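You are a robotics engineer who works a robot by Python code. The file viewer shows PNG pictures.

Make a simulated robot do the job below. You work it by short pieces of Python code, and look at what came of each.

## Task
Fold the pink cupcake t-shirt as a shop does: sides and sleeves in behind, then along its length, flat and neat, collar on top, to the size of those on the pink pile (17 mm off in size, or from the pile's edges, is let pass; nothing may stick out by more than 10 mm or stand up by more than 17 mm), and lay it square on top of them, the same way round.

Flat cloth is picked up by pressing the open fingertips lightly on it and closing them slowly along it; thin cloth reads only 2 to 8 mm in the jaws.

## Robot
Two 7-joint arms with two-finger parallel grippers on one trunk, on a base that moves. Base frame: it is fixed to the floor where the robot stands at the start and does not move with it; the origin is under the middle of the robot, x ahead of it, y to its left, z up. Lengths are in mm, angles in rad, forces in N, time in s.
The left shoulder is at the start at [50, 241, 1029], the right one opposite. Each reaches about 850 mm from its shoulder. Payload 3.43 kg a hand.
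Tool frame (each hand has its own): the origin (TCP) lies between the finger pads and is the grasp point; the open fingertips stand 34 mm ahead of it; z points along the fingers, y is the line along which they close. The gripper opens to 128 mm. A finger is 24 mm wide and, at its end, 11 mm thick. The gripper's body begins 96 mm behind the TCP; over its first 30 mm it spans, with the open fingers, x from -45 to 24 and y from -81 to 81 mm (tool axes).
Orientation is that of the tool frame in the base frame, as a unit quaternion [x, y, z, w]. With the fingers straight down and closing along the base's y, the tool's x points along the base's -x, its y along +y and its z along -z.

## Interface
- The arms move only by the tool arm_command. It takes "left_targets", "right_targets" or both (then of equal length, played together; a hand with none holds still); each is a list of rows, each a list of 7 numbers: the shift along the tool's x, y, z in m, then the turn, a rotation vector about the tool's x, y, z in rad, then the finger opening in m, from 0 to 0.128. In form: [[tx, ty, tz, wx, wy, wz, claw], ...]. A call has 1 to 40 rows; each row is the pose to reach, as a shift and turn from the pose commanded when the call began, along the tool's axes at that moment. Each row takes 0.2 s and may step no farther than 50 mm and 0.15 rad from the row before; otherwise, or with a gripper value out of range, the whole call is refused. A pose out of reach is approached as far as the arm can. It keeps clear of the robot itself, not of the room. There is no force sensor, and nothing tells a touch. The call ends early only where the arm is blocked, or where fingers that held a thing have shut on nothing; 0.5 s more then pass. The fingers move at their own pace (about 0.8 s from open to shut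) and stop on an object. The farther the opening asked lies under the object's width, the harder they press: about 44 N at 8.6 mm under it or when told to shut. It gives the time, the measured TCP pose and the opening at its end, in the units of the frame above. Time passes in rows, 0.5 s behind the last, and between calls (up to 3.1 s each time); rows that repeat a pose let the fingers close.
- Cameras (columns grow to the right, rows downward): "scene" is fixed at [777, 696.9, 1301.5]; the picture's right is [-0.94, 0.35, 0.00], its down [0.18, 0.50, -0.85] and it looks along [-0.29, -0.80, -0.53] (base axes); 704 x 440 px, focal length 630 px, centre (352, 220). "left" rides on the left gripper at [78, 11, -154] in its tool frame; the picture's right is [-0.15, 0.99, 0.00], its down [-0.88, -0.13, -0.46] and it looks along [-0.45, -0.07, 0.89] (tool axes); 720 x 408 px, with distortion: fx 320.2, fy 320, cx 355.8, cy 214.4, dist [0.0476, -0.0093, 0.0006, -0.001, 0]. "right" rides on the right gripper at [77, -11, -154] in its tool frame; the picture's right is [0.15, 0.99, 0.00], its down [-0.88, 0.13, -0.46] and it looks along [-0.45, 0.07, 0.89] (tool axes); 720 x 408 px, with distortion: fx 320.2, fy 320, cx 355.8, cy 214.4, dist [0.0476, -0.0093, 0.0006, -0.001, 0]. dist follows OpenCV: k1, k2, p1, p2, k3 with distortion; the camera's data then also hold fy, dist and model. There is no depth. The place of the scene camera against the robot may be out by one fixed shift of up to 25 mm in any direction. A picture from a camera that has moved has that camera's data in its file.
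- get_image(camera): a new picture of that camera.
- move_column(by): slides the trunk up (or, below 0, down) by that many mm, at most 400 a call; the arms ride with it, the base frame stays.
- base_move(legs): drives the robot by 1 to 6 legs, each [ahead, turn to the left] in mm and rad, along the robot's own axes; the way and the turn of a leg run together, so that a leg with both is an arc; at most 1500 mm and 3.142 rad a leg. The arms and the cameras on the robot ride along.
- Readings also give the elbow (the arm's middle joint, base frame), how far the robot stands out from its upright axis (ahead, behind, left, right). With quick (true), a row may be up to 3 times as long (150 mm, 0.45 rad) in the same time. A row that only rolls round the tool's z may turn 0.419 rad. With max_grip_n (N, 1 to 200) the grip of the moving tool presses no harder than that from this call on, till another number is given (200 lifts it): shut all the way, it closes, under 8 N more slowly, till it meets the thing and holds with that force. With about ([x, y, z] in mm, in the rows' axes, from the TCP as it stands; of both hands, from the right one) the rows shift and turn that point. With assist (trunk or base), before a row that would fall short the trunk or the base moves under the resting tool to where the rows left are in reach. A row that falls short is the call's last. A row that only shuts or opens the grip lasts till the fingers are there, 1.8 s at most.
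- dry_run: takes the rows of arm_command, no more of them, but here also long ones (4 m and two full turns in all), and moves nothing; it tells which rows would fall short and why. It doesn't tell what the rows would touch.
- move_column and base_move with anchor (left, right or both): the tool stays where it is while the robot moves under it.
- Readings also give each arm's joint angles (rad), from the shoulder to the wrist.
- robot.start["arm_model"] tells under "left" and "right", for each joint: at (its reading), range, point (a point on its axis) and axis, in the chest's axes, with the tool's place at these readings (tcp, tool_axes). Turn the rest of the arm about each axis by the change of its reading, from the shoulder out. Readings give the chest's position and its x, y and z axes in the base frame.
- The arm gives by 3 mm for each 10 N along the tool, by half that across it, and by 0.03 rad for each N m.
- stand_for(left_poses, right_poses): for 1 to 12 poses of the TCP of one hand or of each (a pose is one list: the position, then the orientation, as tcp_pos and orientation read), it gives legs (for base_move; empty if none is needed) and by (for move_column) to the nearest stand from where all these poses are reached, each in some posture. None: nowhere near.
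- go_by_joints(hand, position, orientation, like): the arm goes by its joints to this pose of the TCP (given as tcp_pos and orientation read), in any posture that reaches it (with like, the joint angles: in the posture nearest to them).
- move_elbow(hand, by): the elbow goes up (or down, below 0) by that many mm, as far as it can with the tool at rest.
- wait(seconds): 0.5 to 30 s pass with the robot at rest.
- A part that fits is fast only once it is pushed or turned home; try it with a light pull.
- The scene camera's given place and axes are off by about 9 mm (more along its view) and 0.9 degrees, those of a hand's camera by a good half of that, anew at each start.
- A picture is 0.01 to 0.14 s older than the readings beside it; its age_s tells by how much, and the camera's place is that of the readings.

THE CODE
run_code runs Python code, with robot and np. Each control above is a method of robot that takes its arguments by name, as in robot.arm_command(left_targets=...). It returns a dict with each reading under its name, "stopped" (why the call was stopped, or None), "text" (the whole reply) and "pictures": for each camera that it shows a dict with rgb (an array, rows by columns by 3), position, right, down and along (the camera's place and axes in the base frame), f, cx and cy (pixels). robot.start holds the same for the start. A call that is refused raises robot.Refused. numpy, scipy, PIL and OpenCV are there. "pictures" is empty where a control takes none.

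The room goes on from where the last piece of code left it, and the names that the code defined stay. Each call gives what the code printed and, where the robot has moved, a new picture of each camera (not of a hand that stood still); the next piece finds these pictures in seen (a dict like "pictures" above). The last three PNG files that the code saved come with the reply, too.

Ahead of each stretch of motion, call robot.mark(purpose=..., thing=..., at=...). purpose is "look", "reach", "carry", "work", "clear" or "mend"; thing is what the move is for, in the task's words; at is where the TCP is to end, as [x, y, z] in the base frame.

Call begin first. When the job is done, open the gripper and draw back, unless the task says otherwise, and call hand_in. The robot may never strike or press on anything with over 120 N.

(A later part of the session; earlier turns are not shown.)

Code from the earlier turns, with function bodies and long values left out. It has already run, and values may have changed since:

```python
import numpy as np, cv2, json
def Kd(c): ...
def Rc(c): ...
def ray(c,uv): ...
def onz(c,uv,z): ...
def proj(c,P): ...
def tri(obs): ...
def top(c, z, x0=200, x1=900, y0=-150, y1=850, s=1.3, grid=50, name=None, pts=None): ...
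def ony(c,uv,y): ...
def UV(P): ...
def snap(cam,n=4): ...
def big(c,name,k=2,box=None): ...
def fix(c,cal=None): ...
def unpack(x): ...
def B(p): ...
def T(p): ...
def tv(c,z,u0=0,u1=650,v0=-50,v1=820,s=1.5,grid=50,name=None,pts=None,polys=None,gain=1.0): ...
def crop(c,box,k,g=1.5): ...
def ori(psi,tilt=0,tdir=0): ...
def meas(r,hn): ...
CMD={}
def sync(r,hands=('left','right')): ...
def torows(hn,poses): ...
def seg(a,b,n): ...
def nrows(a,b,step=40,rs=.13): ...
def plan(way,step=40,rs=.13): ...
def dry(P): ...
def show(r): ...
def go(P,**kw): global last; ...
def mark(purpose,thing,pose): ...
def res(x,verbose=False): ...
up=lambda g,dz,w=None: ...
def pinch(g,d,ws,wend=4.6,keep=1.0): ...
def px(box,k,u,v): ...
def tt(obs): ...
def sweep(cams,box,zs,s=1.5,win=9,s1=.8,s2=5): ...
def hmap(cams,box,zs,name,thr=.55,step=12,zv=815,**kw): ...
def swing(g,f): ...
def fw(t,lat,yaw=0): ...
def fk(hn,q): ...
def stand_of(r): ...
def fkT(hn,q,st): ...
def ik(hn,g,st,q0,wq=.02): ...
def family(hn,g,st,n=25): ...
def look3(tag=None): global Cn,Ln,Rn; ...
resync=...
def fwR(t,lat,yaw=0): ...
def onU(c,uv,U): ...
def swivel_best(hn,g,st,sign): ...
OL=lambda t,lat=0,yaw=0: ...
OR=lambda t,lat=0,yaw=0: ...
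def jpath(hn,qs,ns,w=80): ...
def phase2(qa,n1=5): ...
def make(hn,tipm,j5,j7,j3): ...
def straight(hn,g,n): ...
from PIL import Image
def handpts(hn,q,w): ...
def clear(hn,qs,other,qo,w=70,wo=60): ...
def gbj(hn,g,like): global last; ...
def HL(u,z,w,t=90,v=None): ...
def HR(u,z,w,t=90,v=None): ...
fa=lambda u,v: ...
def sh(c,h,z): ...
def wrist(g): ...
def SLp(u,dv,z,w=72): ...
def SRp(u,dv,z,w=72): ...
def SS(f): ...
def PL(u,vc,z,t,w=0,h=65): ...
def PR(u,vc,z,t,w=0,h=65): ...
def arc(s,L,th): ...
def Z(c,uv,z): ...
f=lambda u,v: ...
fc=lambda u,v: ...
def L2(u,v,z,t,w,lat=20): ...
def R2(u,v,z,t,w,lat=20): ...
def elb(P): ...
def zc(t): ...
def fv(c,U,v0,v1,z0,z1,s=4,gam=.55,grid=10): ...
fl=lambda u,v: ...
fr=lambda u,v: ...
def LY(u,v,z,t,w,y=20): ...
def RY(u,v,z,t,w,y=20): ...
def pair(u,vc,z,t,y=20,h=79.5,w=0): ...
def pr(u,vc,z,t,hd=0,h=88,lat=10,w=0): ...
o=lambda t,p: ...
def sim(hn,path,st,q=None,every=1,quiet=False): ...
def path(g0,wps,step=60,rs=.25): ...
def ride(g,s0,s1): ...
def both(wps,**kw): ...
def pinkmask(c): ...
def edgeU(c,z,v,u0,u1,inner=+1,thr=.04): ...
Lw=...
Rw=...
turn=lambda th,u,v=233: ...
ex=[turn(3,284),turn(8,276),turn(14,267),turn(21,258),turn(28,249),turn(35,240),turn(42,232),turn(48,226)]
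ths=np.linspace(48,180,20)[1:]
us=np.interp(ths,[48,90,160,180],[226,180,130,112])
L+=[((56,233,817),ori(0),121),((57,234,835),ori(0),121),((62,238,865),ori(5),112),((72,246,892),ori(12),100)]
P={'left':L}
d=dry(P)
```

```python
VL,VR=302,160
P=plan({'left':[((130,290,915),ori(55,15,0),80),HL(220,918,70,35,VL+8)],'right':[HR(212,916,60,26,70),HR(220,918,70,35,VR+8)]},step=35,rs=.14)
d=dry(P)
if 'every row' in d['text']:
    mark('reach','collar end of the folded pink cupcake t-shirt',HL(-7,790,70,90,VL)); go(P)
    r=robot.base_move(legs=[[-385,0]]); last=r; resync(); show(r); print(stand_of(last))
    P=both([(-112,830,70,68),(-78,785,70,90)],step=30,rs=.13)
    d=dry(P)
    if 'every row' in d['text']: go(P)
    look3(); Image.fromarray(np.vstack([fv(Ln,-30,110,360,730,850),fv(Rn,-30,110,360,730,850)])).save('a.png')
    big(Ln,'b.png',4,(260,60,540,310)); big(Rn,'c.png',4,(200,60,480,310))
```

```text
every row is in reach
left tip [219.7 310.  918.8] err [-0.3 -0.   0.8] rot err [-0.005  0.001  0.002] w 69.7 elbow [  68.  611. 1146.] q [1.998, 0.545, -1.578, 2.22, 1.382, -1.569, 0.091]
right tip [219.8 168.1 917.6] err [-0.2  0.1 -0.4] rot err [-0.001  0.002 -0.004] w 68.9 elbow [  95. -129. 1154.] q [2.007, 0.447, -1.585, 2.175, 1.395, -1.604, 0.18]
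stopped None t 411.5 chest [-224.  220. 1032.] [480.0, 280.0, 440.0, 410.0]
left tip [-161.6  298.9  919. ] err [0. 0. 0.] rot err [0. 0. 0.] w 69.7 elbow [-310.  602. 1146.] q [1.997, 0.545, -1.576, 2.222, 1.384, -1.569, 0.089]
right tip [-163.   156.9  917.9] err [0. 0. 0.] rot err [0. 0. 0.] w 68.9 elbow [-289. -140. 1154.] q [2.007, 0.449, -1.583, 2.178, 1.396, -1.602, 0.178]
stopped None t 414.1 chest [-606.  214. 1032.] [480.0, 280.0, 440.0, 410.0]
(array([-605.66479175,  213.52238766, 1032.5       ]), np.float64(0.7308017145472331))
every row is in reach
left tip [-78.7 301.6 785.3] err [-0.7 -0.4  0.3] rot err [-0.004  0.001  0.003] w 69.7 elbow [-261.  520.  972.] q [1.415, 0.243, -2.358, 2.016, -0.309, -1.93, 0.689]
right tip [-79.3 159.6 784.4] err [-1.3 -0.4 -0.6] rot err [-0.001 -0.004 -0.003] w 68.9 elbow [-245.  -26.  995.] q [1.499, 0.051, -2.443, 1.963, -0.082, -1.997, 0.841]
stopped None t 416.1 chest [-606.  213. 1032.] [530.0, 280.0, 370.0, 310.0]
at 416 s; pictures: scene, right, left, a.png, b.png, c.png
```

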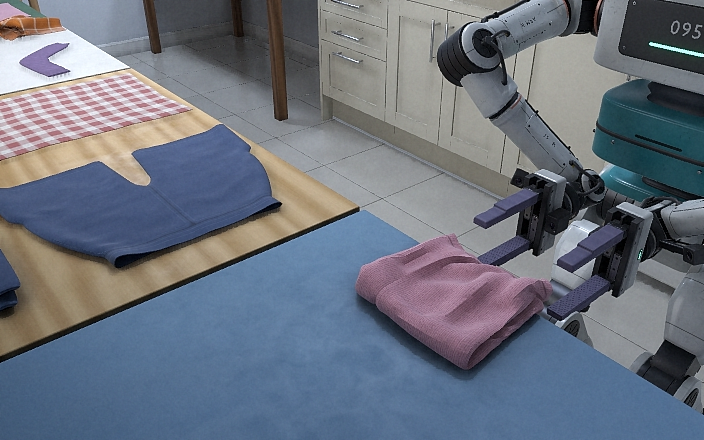

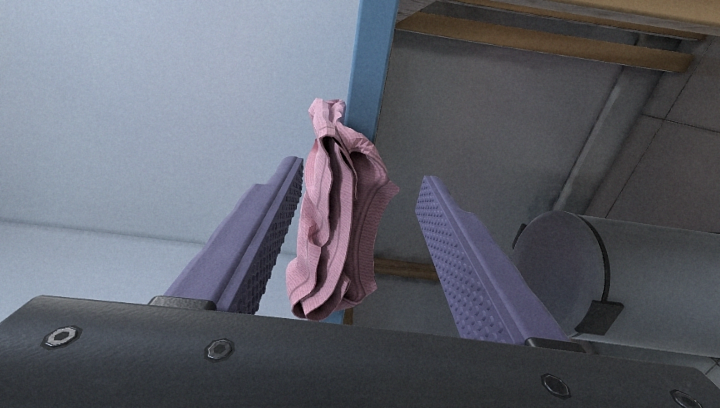

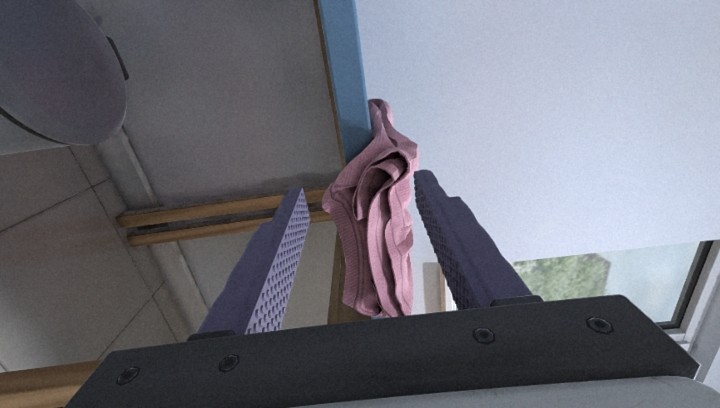

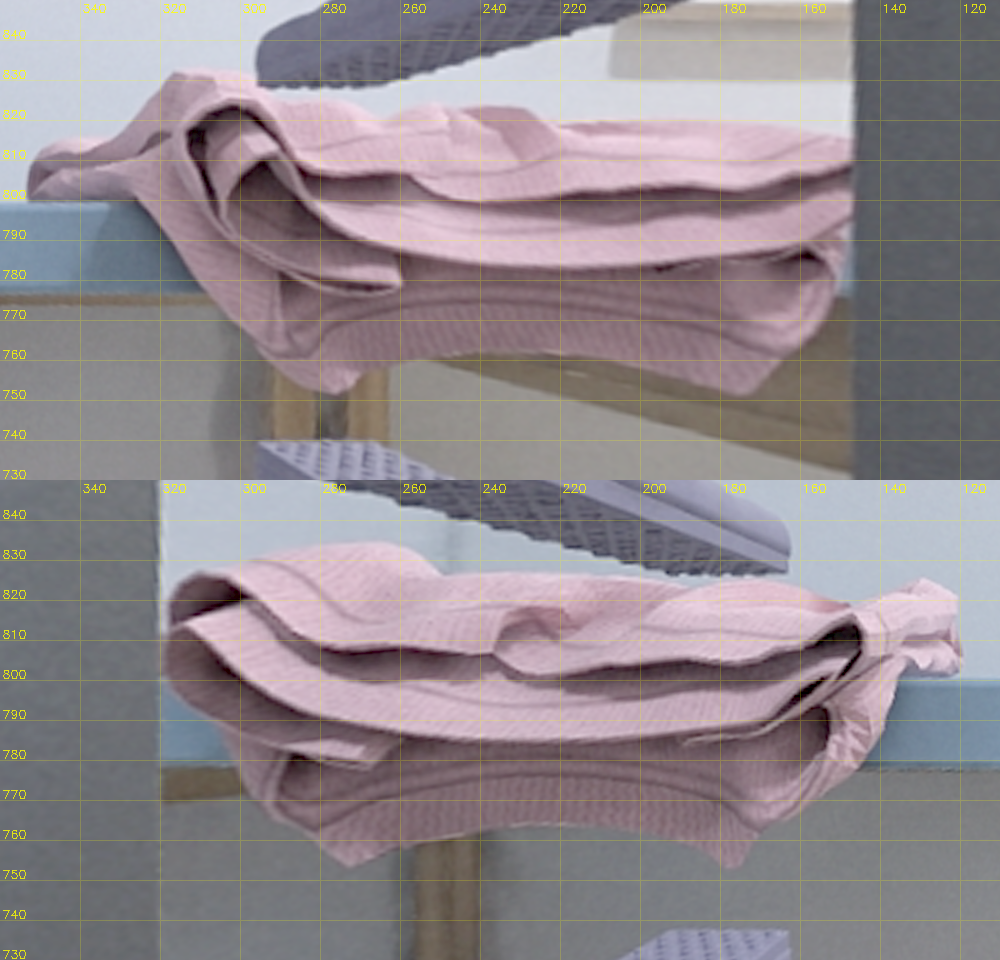

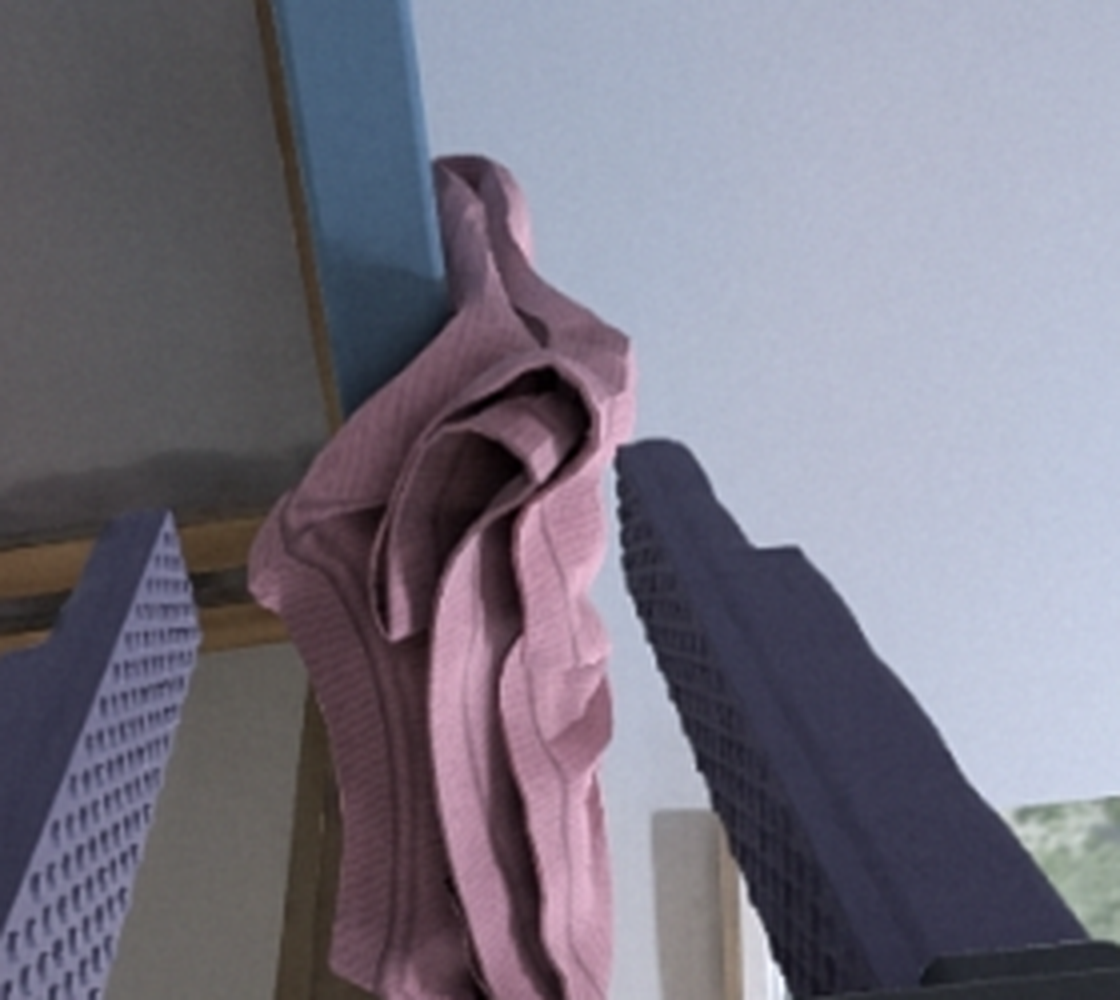

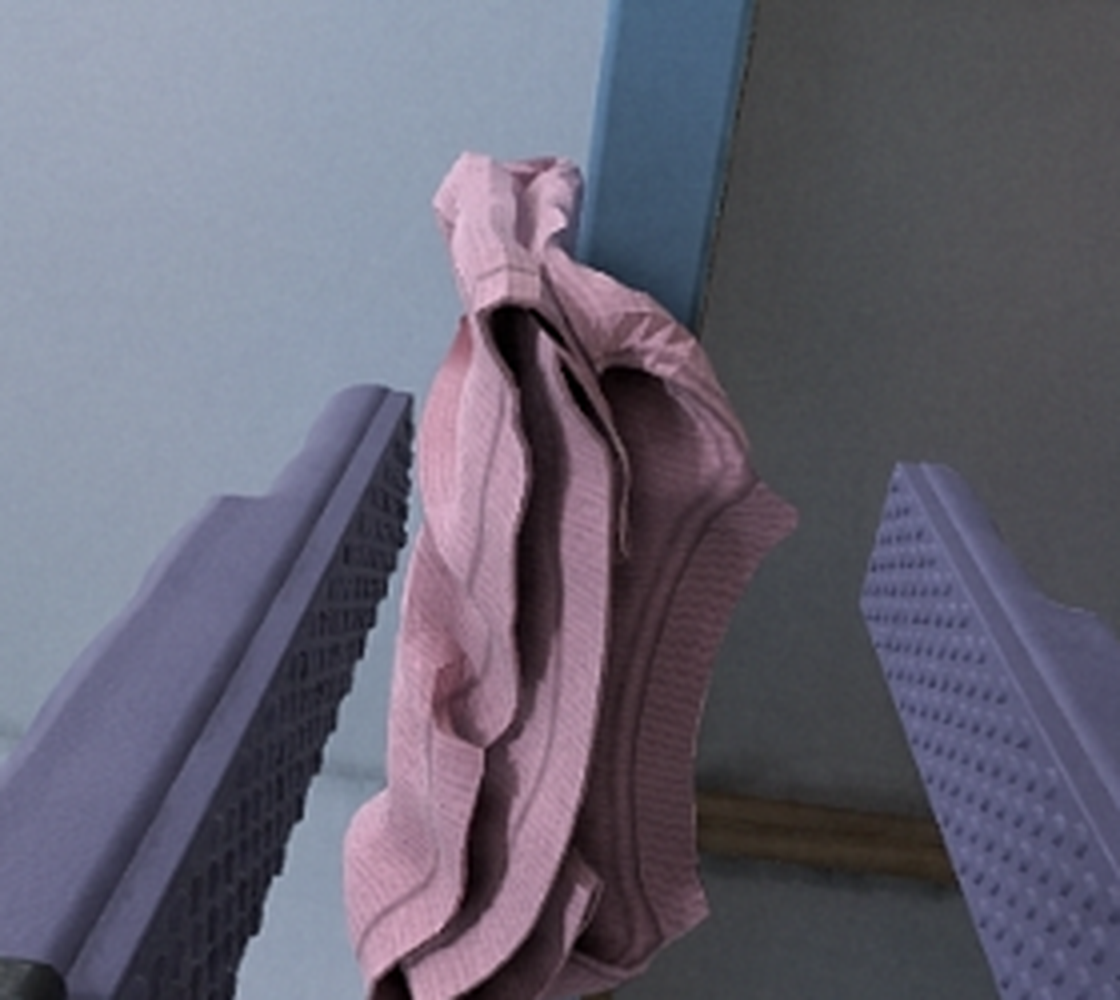

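```python
l=lambda x,y:(260+x/4,60+y/4); r_=lambda x,y:(200+x/4,60+y/4)
for nm,a,b in [('L tip',(258,598),(705,912)),('R tip',(335,972),(795,520)),('L neck',(287,515),(640,968)),('L flap hem end',(392,638),(598,885)),('front hem kink',(505,680),(485,748))]:
    print(nm,tt([(Ln,l(*a)),(Rn,r_(*b))]))
for nm,c,uv in [('L hem corner',Ln,l(548,355)),('L shoulder',Ln,l(330,440)),('L shoulder2',Ln,l(400,375)),('R hem corner',Rn,r_(500,305)),('R shoulder',Rn,r_(700,350)),('R shoulder in',Rn,r_(610,372))]:
    print(nm,[np.round(onU(c,uv,u),0).tolist() for u in (-15,-30,-45)])
```

```text
L tip (array([-29.7, 273.2, 753.6]), [[0.2, -0.0], [0.2, 0.0]])
R tip (array([-34.4, 175.7, 753.8]), [[0.2, -0.1], [0.3, 0.0]])
L neck (array([-30.4, 290.9, 764.3]), [[1.8, -0.3], [1.6, 0.3]])
L flap hem end (array([-36.8, 263.5, 779.4]), [[-0.6, 0.1], [-0.5, -0.1]])
front hem kink (array([-22.6, 241.9, 804.4]), [[2.6, -0.3], [2.7, 0.3]])
L hem corner [[[-15.0, 311.0, 819.0]], [[-30.0, 315.0, 817.0]], [[-45.0, 320.0, 816.0]]]
L shoulder [[[-15.0, 300.0, 772.0]], [[-30.0, 305.0, 774.0]], [[-45.0, 310.0, 775.0]]]
L shoulder2 [[[-15.0, 311.0, 789.0]], [[-30.0, 316.0, 789.0]], [[-45.0, 320.0, 789.0]]]
R hem corner [[[-15.0, 149.0, 813.0]], [[-30.0, 145.0, 812.0]], [[-45.0, 141.0, 811.0]]]
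R shoulder [[[-15.0, 152.0, 775.0]], [[-30.0, 148.0, 776.0]], [[-45.0, 144.0, 778.0]]]
R shoulder in [[[-15.0, 158.0, 791.0]], [[-30.0, 154.0, 792.0]], [[-45.0, 150.0, 792.0]]]
at 416 s; pictures: none, as the robot has not moved
```

```python
VL,VR=299.5,158
def lp(u,z,w,t):
    a=np.radians(t-90); return (u-w/2*np.sin(a),z+w/2*np.cos(a),w,t)
wps=[lp(-50,749,96,95),lp(-24,751,96,102),lp(-9.5,758,96,105),lp(-9.5,767,92,105),lp(-12,774,86,105),lp(-13,782,78,103),lp(-10,791,68,98),lp(-7.5,797,60,93),lp(-6.5,800.5,54,90)]
P=both(wps,step=[20,14,8,6,6,6,6,6,6],rs=.09)
d=dry(P)
if 'every row' in d['text']:
    mark('reach','collar end of the folded pink cupcake t-shirt',P['left'][-1]); go(P)
    look3(); Image.fromarray(np.vstack([fv(Ln,-35,110,360,750,860),fv(Rn,-35,110,360,750,860)])).save('a.png')
    big(Ln,'b.png',4,(240,60,520,340)); big(Rn,'c.png',4,(220,60,500,340))
```

```text
every row is in reach
left tip [ -7.2 299.4 827.2] err [-0.7 -0.1 -0.3] rot err [0.001 0.003 0.   ] w 53.7 elbow [-287.  577.  944.] q [1.286, 0.449, -1.962, 1.925, -0.435, -1.599, 0.367]
right tip [ -6.9 157.7 826.5] err [-0.4 -0.3 -1. ] rot err [-0.002  0.002 -0.003] w 53.9 elbow [-261. -109.  964.] q [1.374, 0.337, -2.059, 1.888, -0.325, -1.688, 0.452]
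stopped None t 419.5 chest [-606.  213. 1032.] [600.0, 280.0, 420.0, 390.0]
at 420 s; pictures: scene, right, left, a.png, b.png, c.png
```

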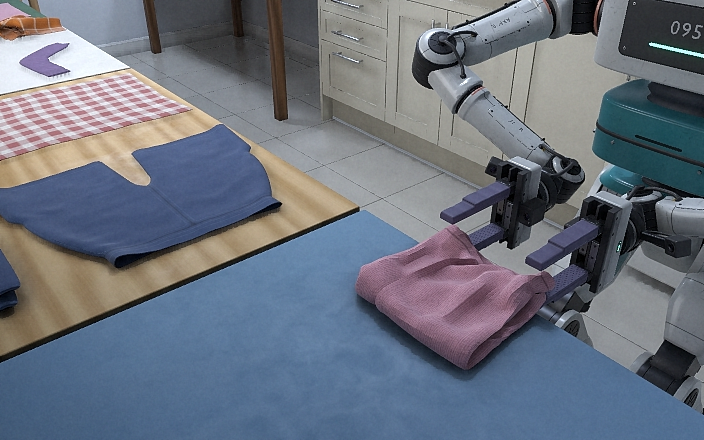

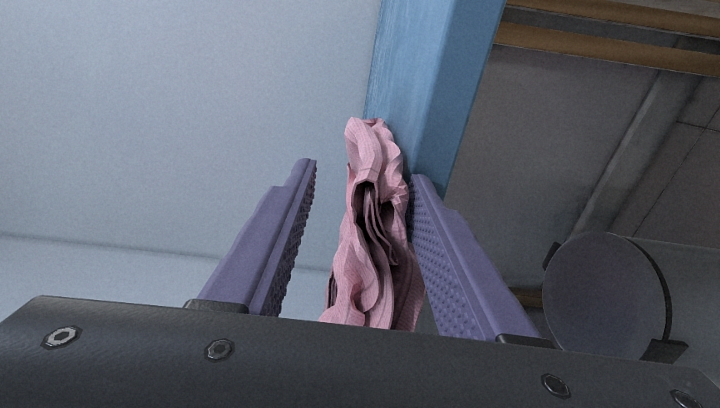

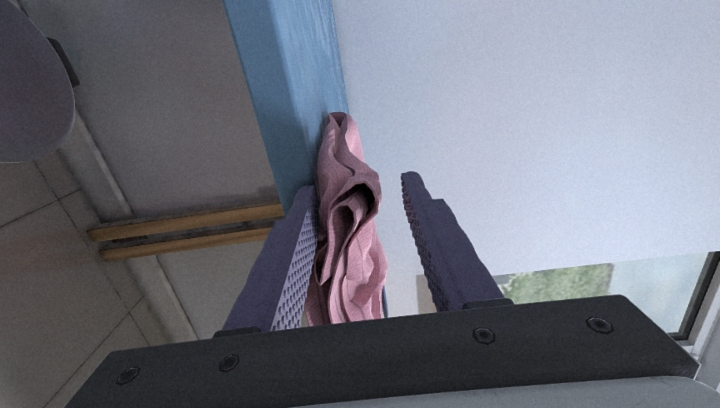

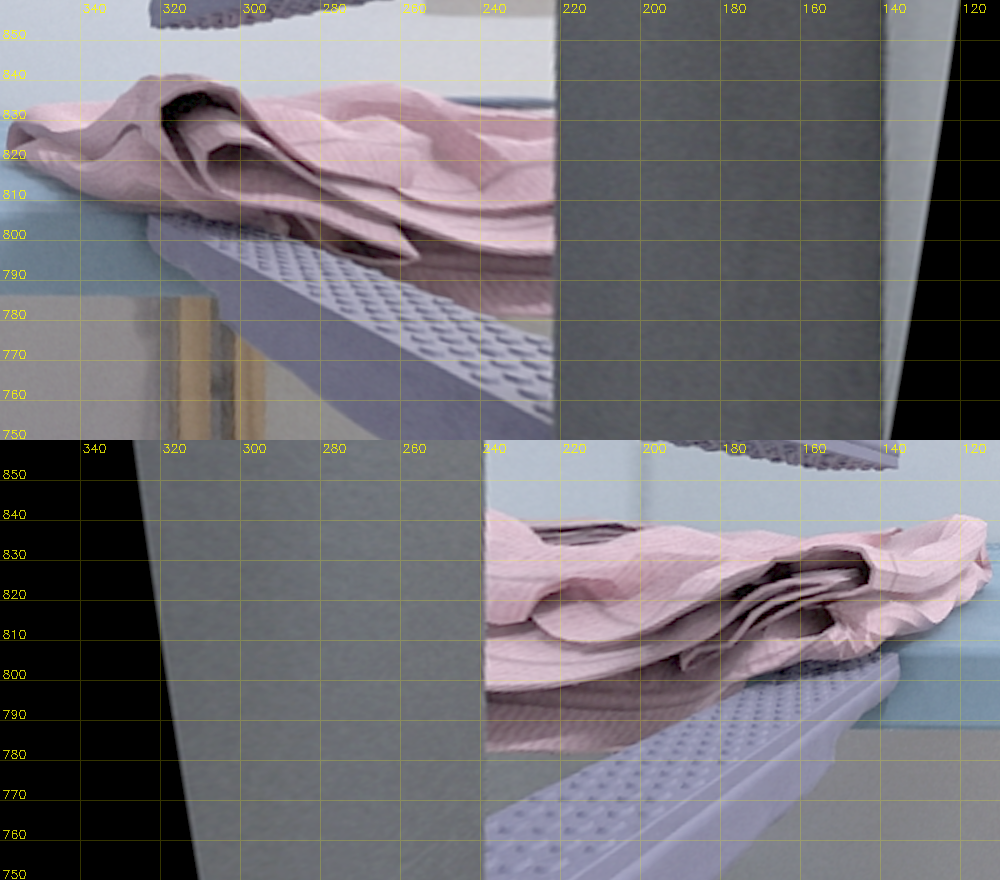

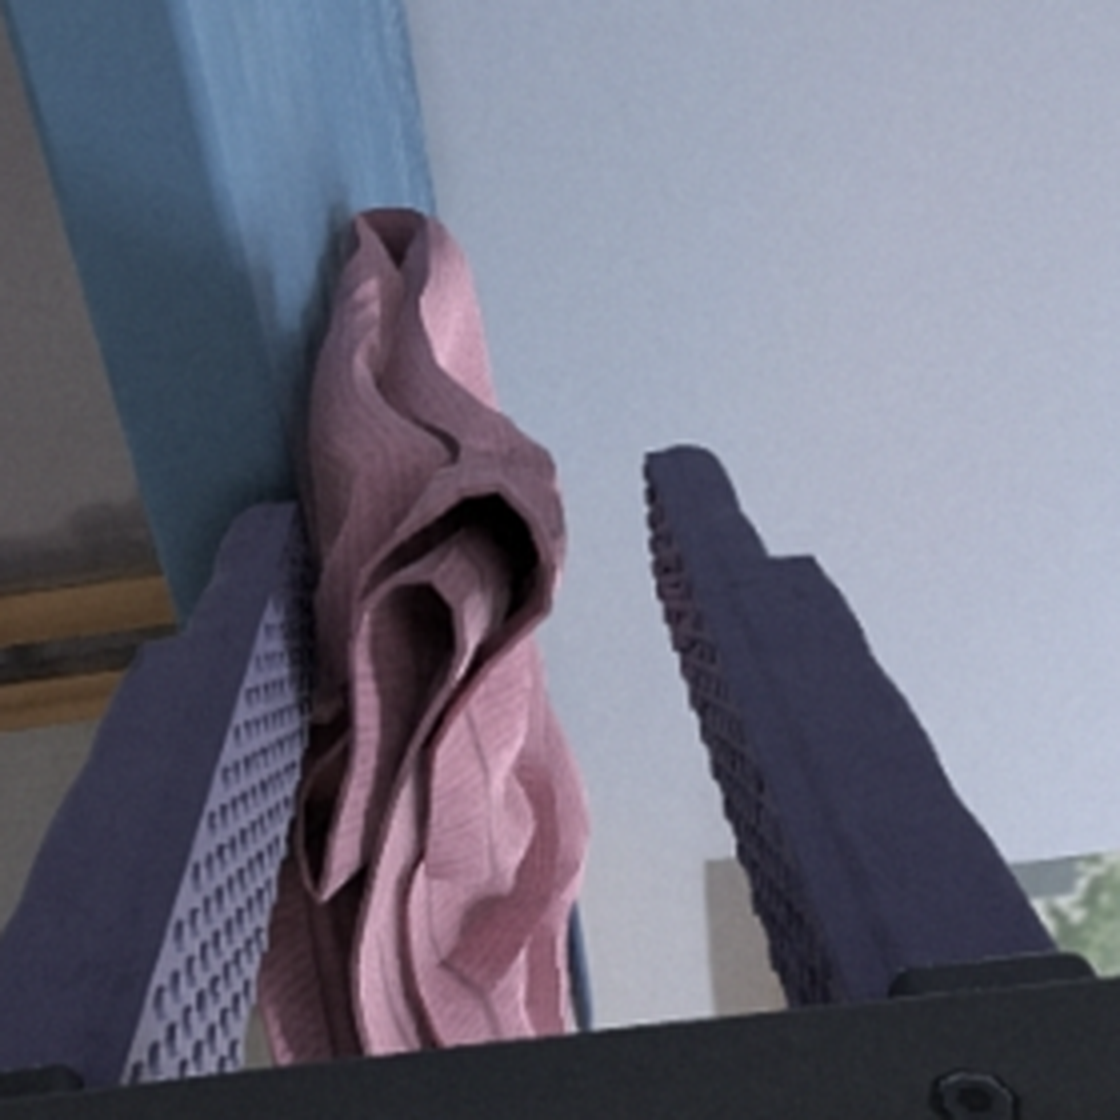

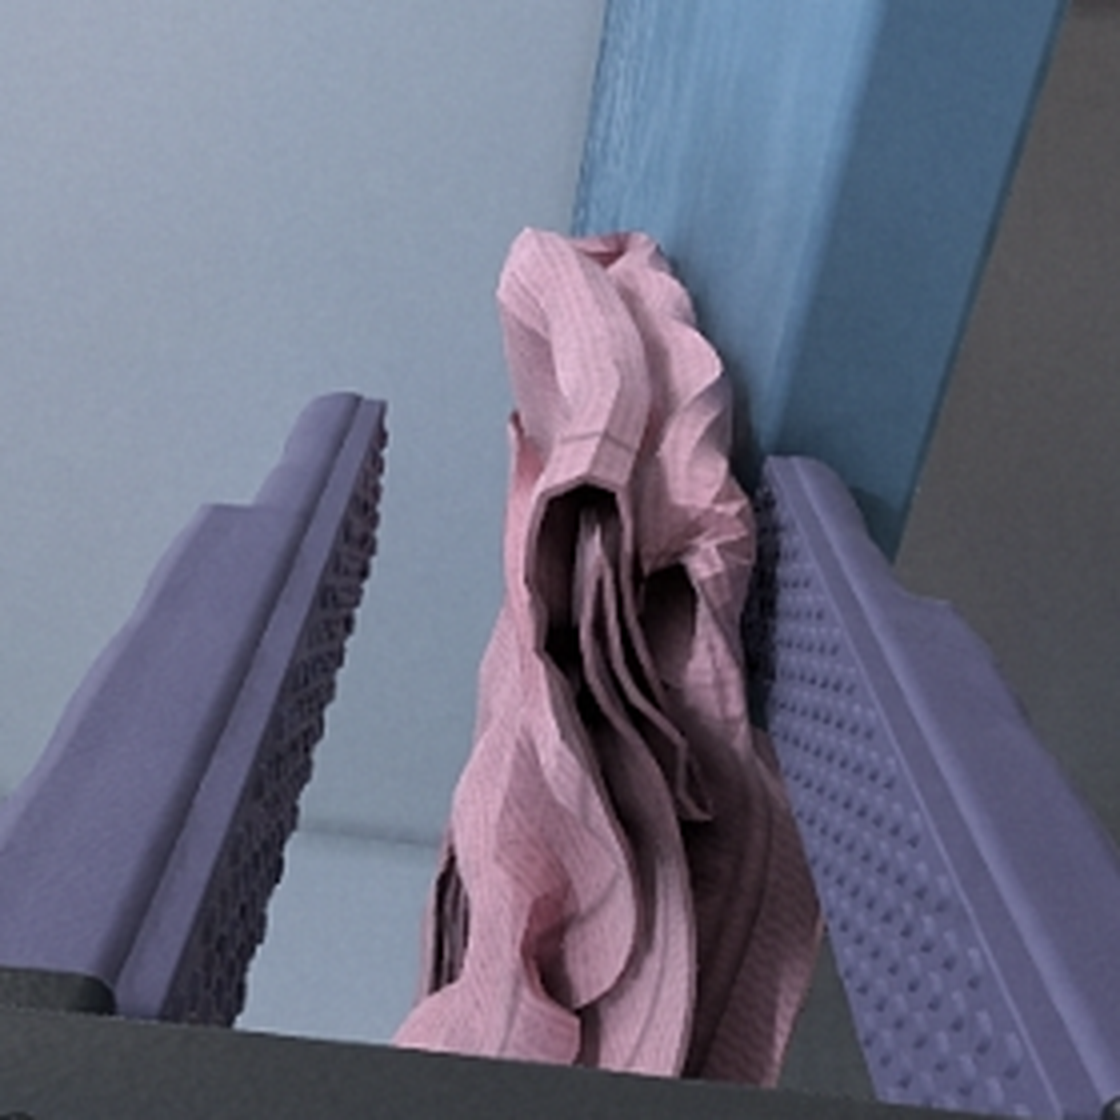

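```python
P={'left':[],'right':[]}
for u,z,w in [(-6.5,823,45),(-6.5,818.5,36),(-6.5,814.5,28),(-6.5,810.5,20),(-6.5,807.5,13),(-6.5,806,0),(-6.5,806,0),(-6.5,806,0),(-6.5,812,0),(-5.5,820,0)]:
    P['left'].append(HL(u,z,w,90,VL));P['right'].append(HR(u,z,w,90,VR))
d=dry(P)
if 'every row' in d['text']:
    mark('reach','collar end of the folded pink cupcake t-shirt',P['left'][-1]); r=go(P)
    print([k for k in r.keys()])
    look3(); big(Cn,'a.png',4,(330,190,630,390))
    big(Ln,'b.png',4,(240,60,520,340)); big(Rn,'c.png',4,(220,60,500,340))
```

```text
every row is in reach
left tip [ -5.7 299.8 819.4] err [-0.2  0.3 -0.6] rot err [ 0.    -0.    -0.001] w 7.5 elbow [-287.  575.  941.] q [1.276, 0.44, -1.976, 1.901, -0.447, -1.593, 0.389]
right tip [ -6.3 157.9 819.3] err [-0.8 -0.1 -0.7] rot err [-0.001 -0.001 -0.002] w 7.5 elbow [-262. -108.  958.] q [1.351, 0.333, -2.061, 1.866, -0.346, -1.681, 0.456]
stopped None t 422.1 chest [-606.  213. 1032.] [600.0, 280.0, 420.0, 390.0]
['stopped', 'text', 'time_s', 'left_tcp_pos', 'left_orientation', 'left_width', 'left_joint angles', 'left_elbow', 'right_tcp_pos', 'right_orientation', 'right_width', 'right_joint angles', 'right_elbow', "left joints allow a turn about the tool's z of", "right joints allow a turn about the tool's z of", 'trunk travel left (down, up)', 'robot x, y, heading', 'stands out', 'chest position', 'chest axes', 'pictures']
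at 422 s; pictures: scene, right, left, a.png, b.png, c.png
```

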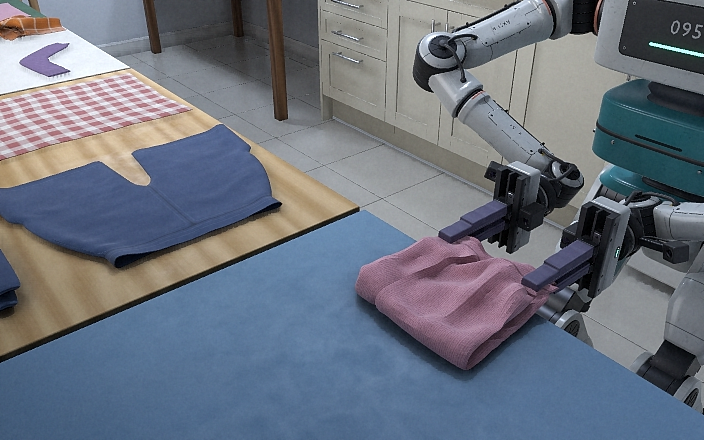

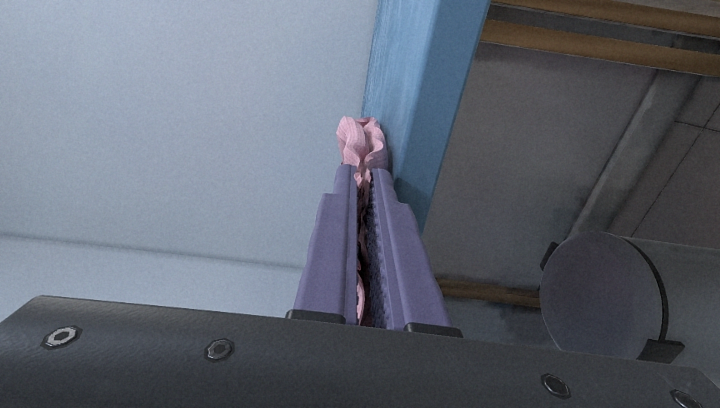

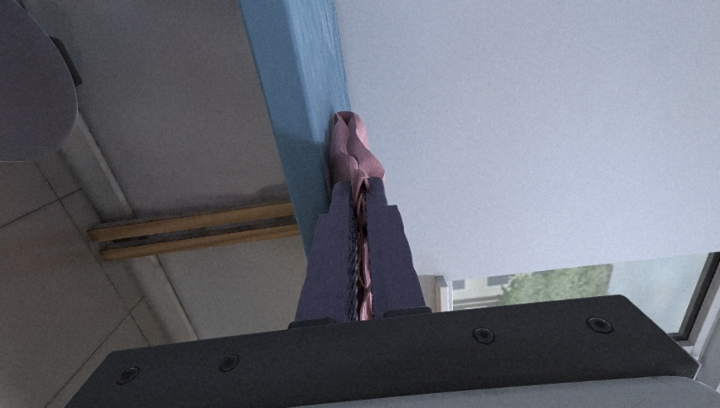

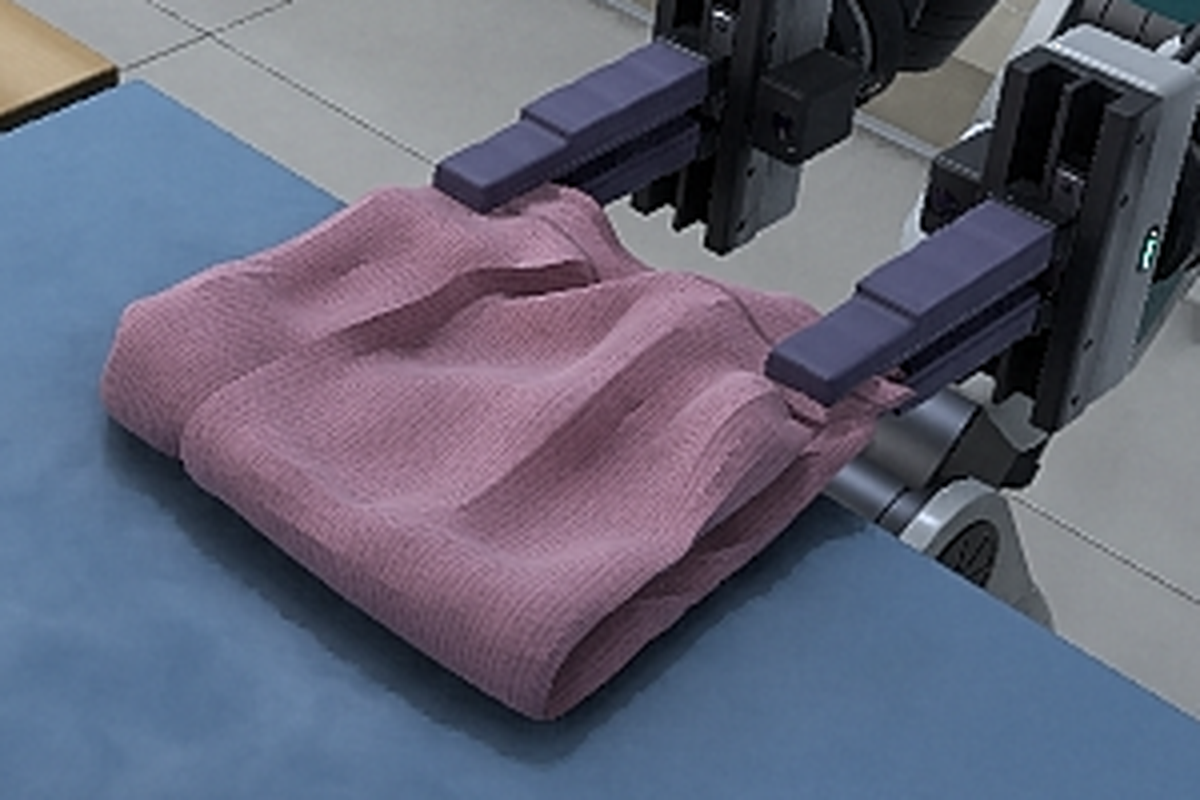

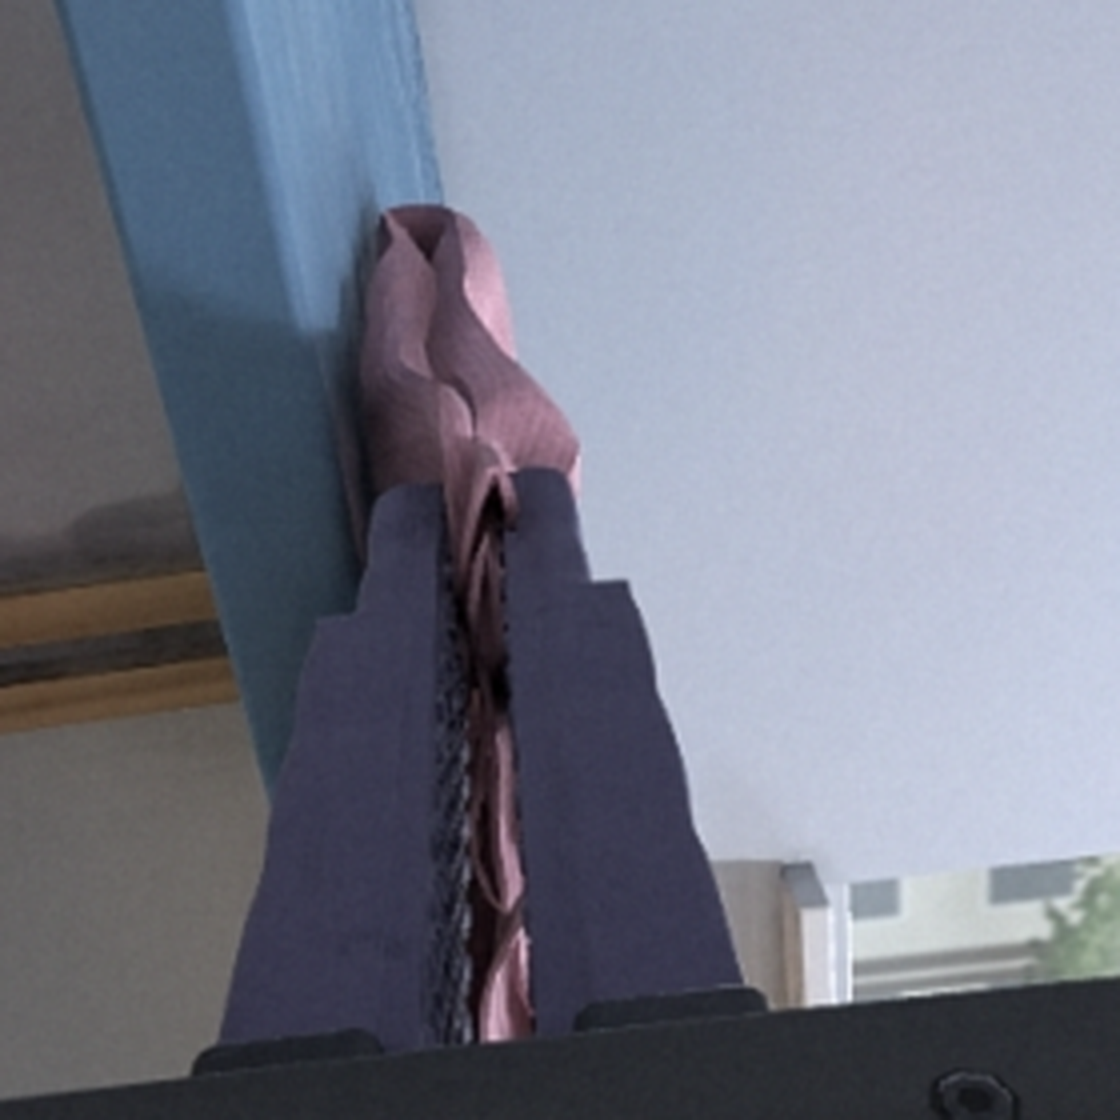

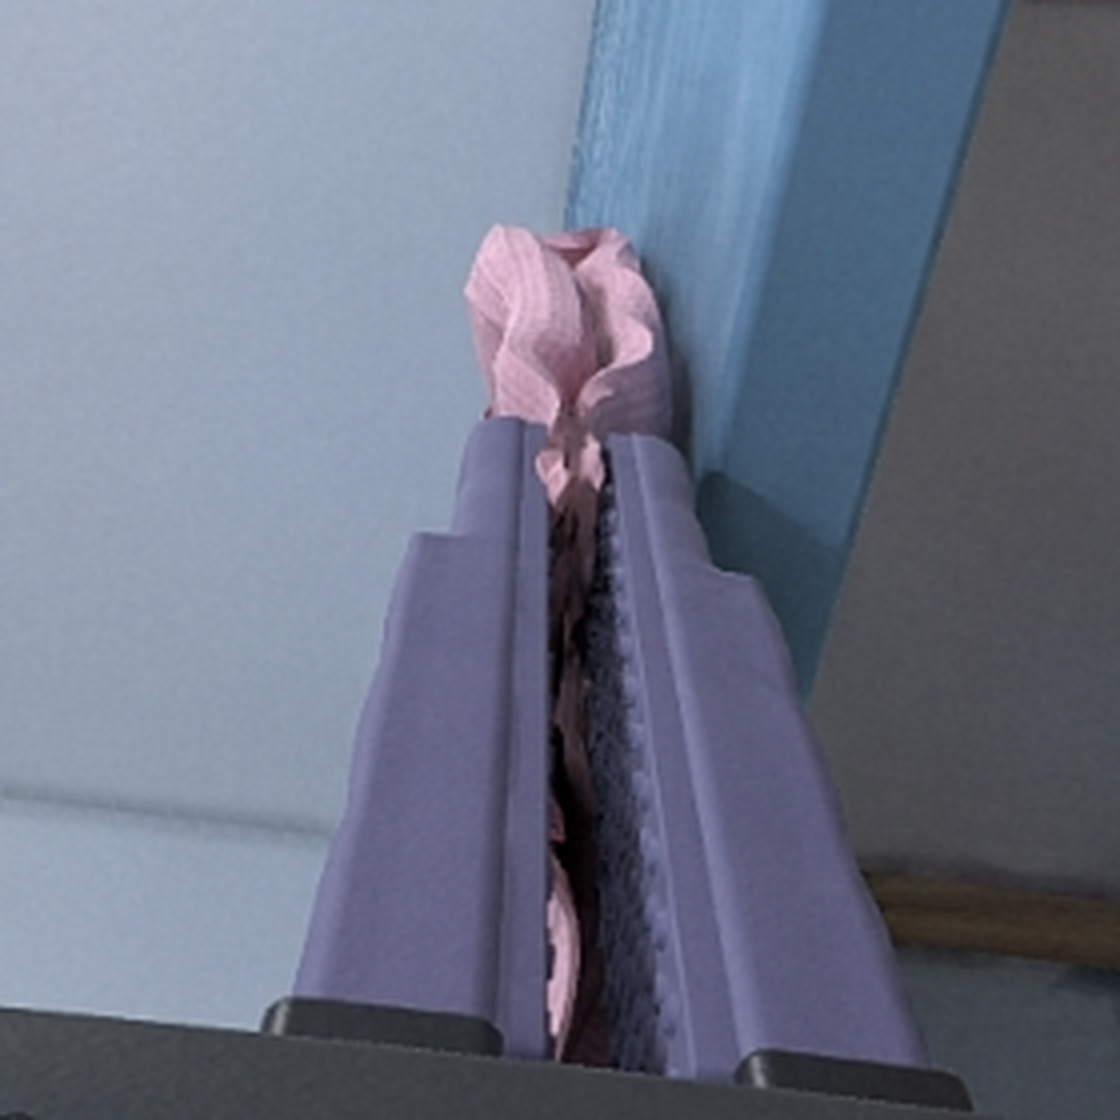

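```python
sF=arc(stand_of(last),380,0); print(sF)
for hn,H,v in (('left',HL,VL),('right',HR,VR)):
    q=sim(hn,path(CMD[hn],[H(100,945,0,30,v)]),stand_of(last),every=100)
    for k in range(1,8): q=sim(hn,[H(100,945,0,30,v)],arc(stand_of(last),380*k/7,0),q,quiet=k<7)
    q=sim(hn,[H(105,976,0,20,v),H(150,955,0,5,v),H(200,905,0,-8,v),H(255,826,0,-20,v),H(255,826,0,-28,v)],sF,q)
P=both([(2,845,0,80),(22,880,0,64),(52,913,0,48),(78,934,0,37),(100,947,0,30)],step=16,rs=.1)
d=dry(P)
if 'every row' in d['text']:
    mark('work','folded pink cupcake t-shirt',HL(255,826,0,-20,VL)); r=go(P)
    if not r['stopped'] and min(r['left_width'],r['right_width'])>5:
        r=robot.base_move(legs=[[376,0]],anchor='both'); last=r; resync(); show(r); print(stand_of(last))
    look3(); big(Cn,'a.png',3,(260,80,660,400))
```

```text
(array([-225.91761092,  218.34161398, 1032.4       ]), np.float64(0.7308017145472331))
left 0 [ 16. 300. 845.] [ 1.41  0.49 -1.84  1.97 -0.08 -1.47  0.24] e 0.0 0.0 elbow [-282.  587.  982.] d 371
left 4 [100. 300. 945.] [ 1.75  0.15 -1.36  0.91  1.21 -1.48 -0.84] e 0.0 0.0 elbow [-255.  485. 1092.] d 566
left 0 [100. 300. 945.] [ 1.89  0.4  -1.17  2.39  1.68 -1.92  0.39] e 0.0 0.0 elbow [  95.  566. 1132.] d 261
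left 0 [105. 300. 976.] [ 1.89  0.41 -1.09  2.18  1.82 -1.96  0.22] e 0.0 0.0 elbow [  93.  572. 1132.] d 319
left 1 [150. 300. 955.] [ 1.77  0.41 -1.15  1.87  1.82 -1.98 -0.05] e 0.0 0.0 elbow [ 104.  571. 1097.] d 395
left 2 [200. 300. 905.] [ 1.65  0.35 -1.23  1.53  1.78 -1.99 -0.32] e 0.0 0.0 elbow [ 116.  552. 1063.] d 468
left 3 [255. 300. 826.] [ 1.55  0.18 -1.34  1.02  1.7  -1.98 -0.68] e 0.0 0.0 elbow [ 129.  500. 1029.] d 552
left 4 [255. 300. 826.] [ 1.63  0.07 -1.57  0.73  1.92 -2.   -0.84] e 0.0 0.0 elbow [ 131.  465. 1050.] d 584
right 0 [ 16. 158. 845.] [ 1.48  0.4  -1.91  1.93 -0.02 -1.53  0.31] e 0.0 0.0 elbow [-260. -126.  998.] d 380
right 4 [100. 158. 945.] [ 1.77  0.11 -1.4   0.88  1.23 -1.47 -0.8 ] e 0.0 0.0 elbow [-249.  -37. 1097.] d 569
right 0 [100 158 945] [ 1.93  0.34 -1.2   2.36  1.68 -1.91  0.45] e 0.0 0.0 elbow [ 105. -106. 1143.] d 270
right 0 [105 158 976] [ 1.92  0.37 -1.12  2.15  1.83 -1.95  0.27] e 0.0 0.0 elbow [ 103. -115. 1141.] d 325
right 1 [150 158 955] [ 1.79  0.38 -1.17  1.85  1.83 -1.96 -0.01] e 0.0 0.0 elbow [ 114. -117. 1104.] d 398
right 2 [200 158 905] [ 1.67  0.33 -1.25  1.52  1.79 -1.97 -0.28] e 0.0 0.0 elbow [ 126. -101. 1067.] d 469
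right 3 [255 158 826] [ 1.55  0.17 -1.35  1.02  1.72 -1.96 -0.64] e 0.0 0.0 elbow [ 136.  -51. 1031.] d 552
right 4 [255 158 826] [ 1.62  0.06 -1.54  0.73  1.91 -2.   -0.8 ] e 0.0 0.0 elbow [ 137.  -17. 1047.] d 584
every row is in reach
left tip [100.1 299.  946.8] err [ 0.1 -0.5 -0.2] rot err [-0.003  0.    -0.004] w 7.1 elbow [-257.  486. 1098.] q [1.77, 0.148, -1.4, 0.906, 1.253, -1.457, -0.84]
right tip [100.1 158.  946.2] err [ 0.1 -0.  -0.8] rot err [-0.003 -0.006  0.003] w 7.3 elbow [-251.  -38. 1104.] q [1.796, 0.113, -1.461, 0.887, 1.285, -1.443, -0.789]
stopped None t 425.8 chest [-606.  214. 1033.] [720.0, 280.0, 340.0, 320.0]
left tip [100.8 298.1 947.1] err [0. 0. 0.] rot err [0. 0. 0.] w 7.1 elbow [  86.  572. 1142.] q [1.934, 0.421, -1.201, 2.379, 1.688, -1.878, 0.363]
right tip [100.2 156.3 946.2] err [0. 0. 0.] rot err [0. 0. 0.] w 7.3 elbow [  92. -117. 1156.] q [1.983, 0.375, -1.25, 2.346, 1.7, -1.843, 0.41]
stopped None t 434.1 chest [-229.  218. 1032.] [390.0, 280.0, 420.0, 400.0]
(array([-229.33480331,  217.84902569, 1032.2       ]), np.float64(0.596674836980901))
at 434 s; pictures: scene, right, left, a.png
```

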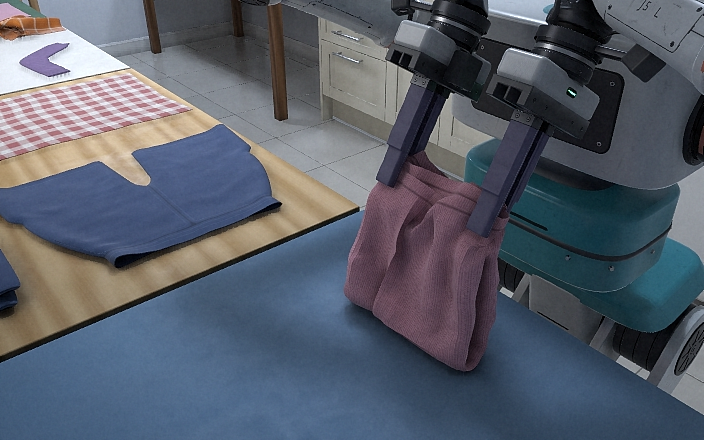

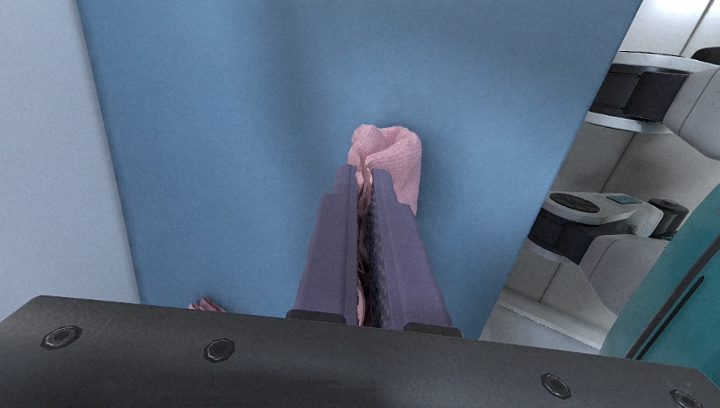

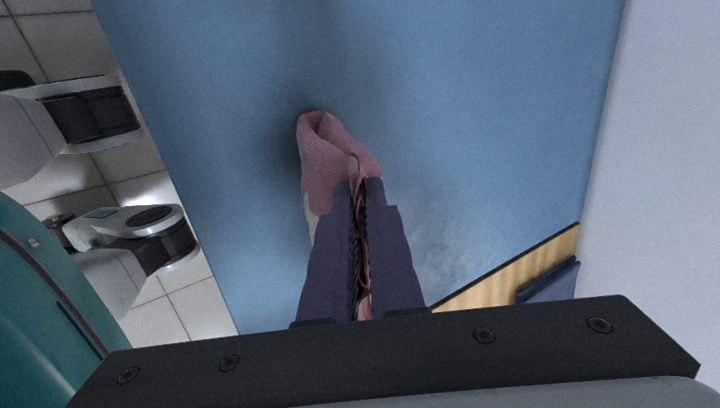

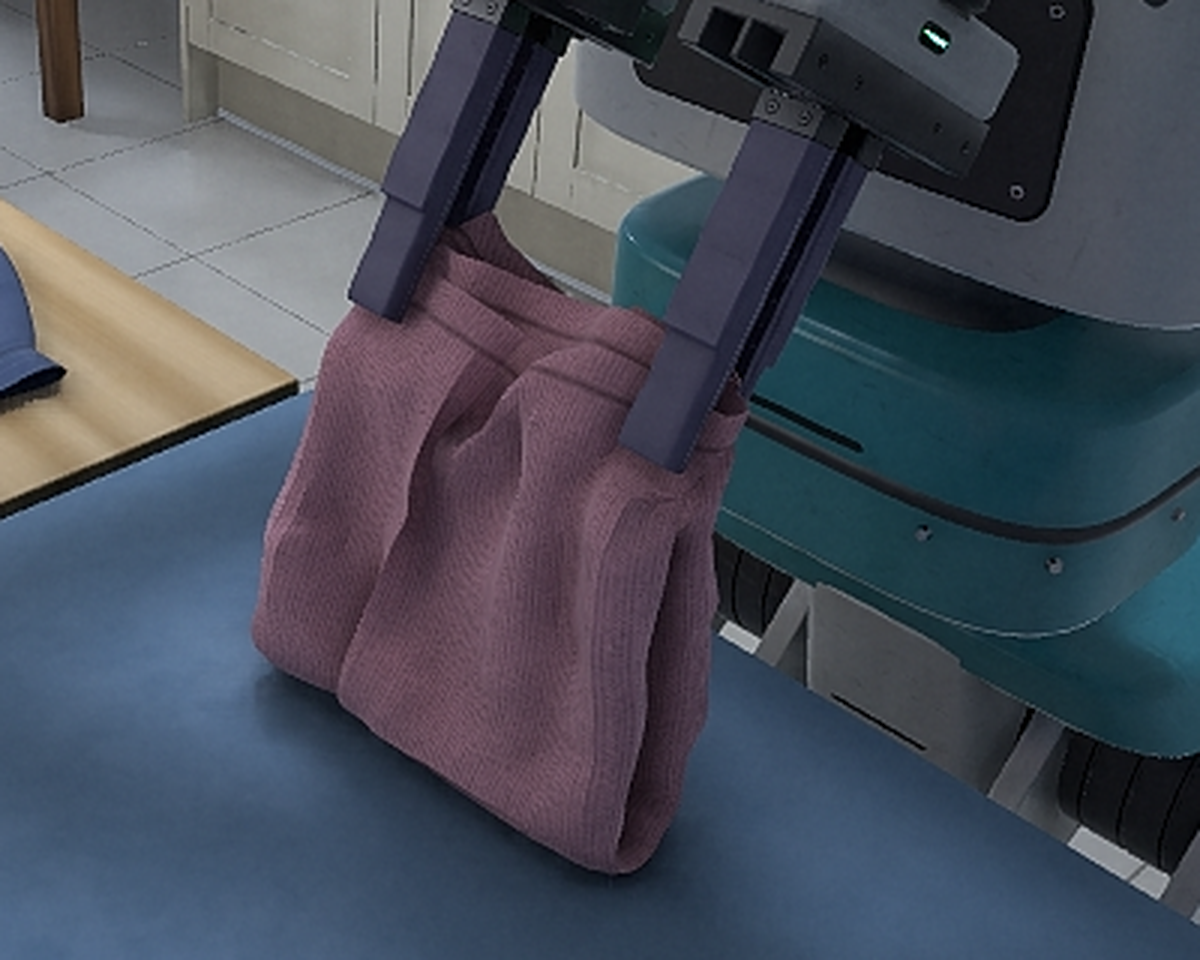

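```python
VL,VR=299,157
P=both([(98,962,0,23),(102,971,0,17),(140,961,0,6),(188,944,0,-6),(232,909,0,-15),(263,864,0,-21),(277,829,0,-24)],step=[10,10,16,16,16,16,12],rs=.08)
d=dry(P)
if 'every row' in d['text']:
    mark('work','folded pink cupcake t-shirt',P['left'][-1]); r=go(P)
    look3(); big(Cn,'a.png',4,(240,230,560,440)); tv(Ln,822,70,380,100,370,s=3.2,grid=20,name='b.png'); tv(Rn,822,70,380,100,370,s=3.2,grid=20,name='c.png')
```

```text
every row is in reach
left tip [276.5 299.3 829.4] err [-0.5  0.3  0.4] rot err [-0.002 -0.001 -0.   ] w 7.0 elbow [ 127.  452. 1062.] q [1.672, 0.031, -1.644, 0.641, 1.937, -1.95, -0.92]
right tip [276.6 156.4 829. ] err [-0.4 -0.6 -0. ] rot err [-0.003 -0.004 -0.002] w 7.1 elbow [ 132.   -4. 1060.] q [1.663, 0.014, -1.62, 0.635, 1.922, -1.948, -0.883]
stopped None t 439.1 chest [-229.  218. 1033.] [670.0, 280.0, 300.0, 290.0]
at 444 s; pictures: scene, right, left, a.png, b.png, c.png
```

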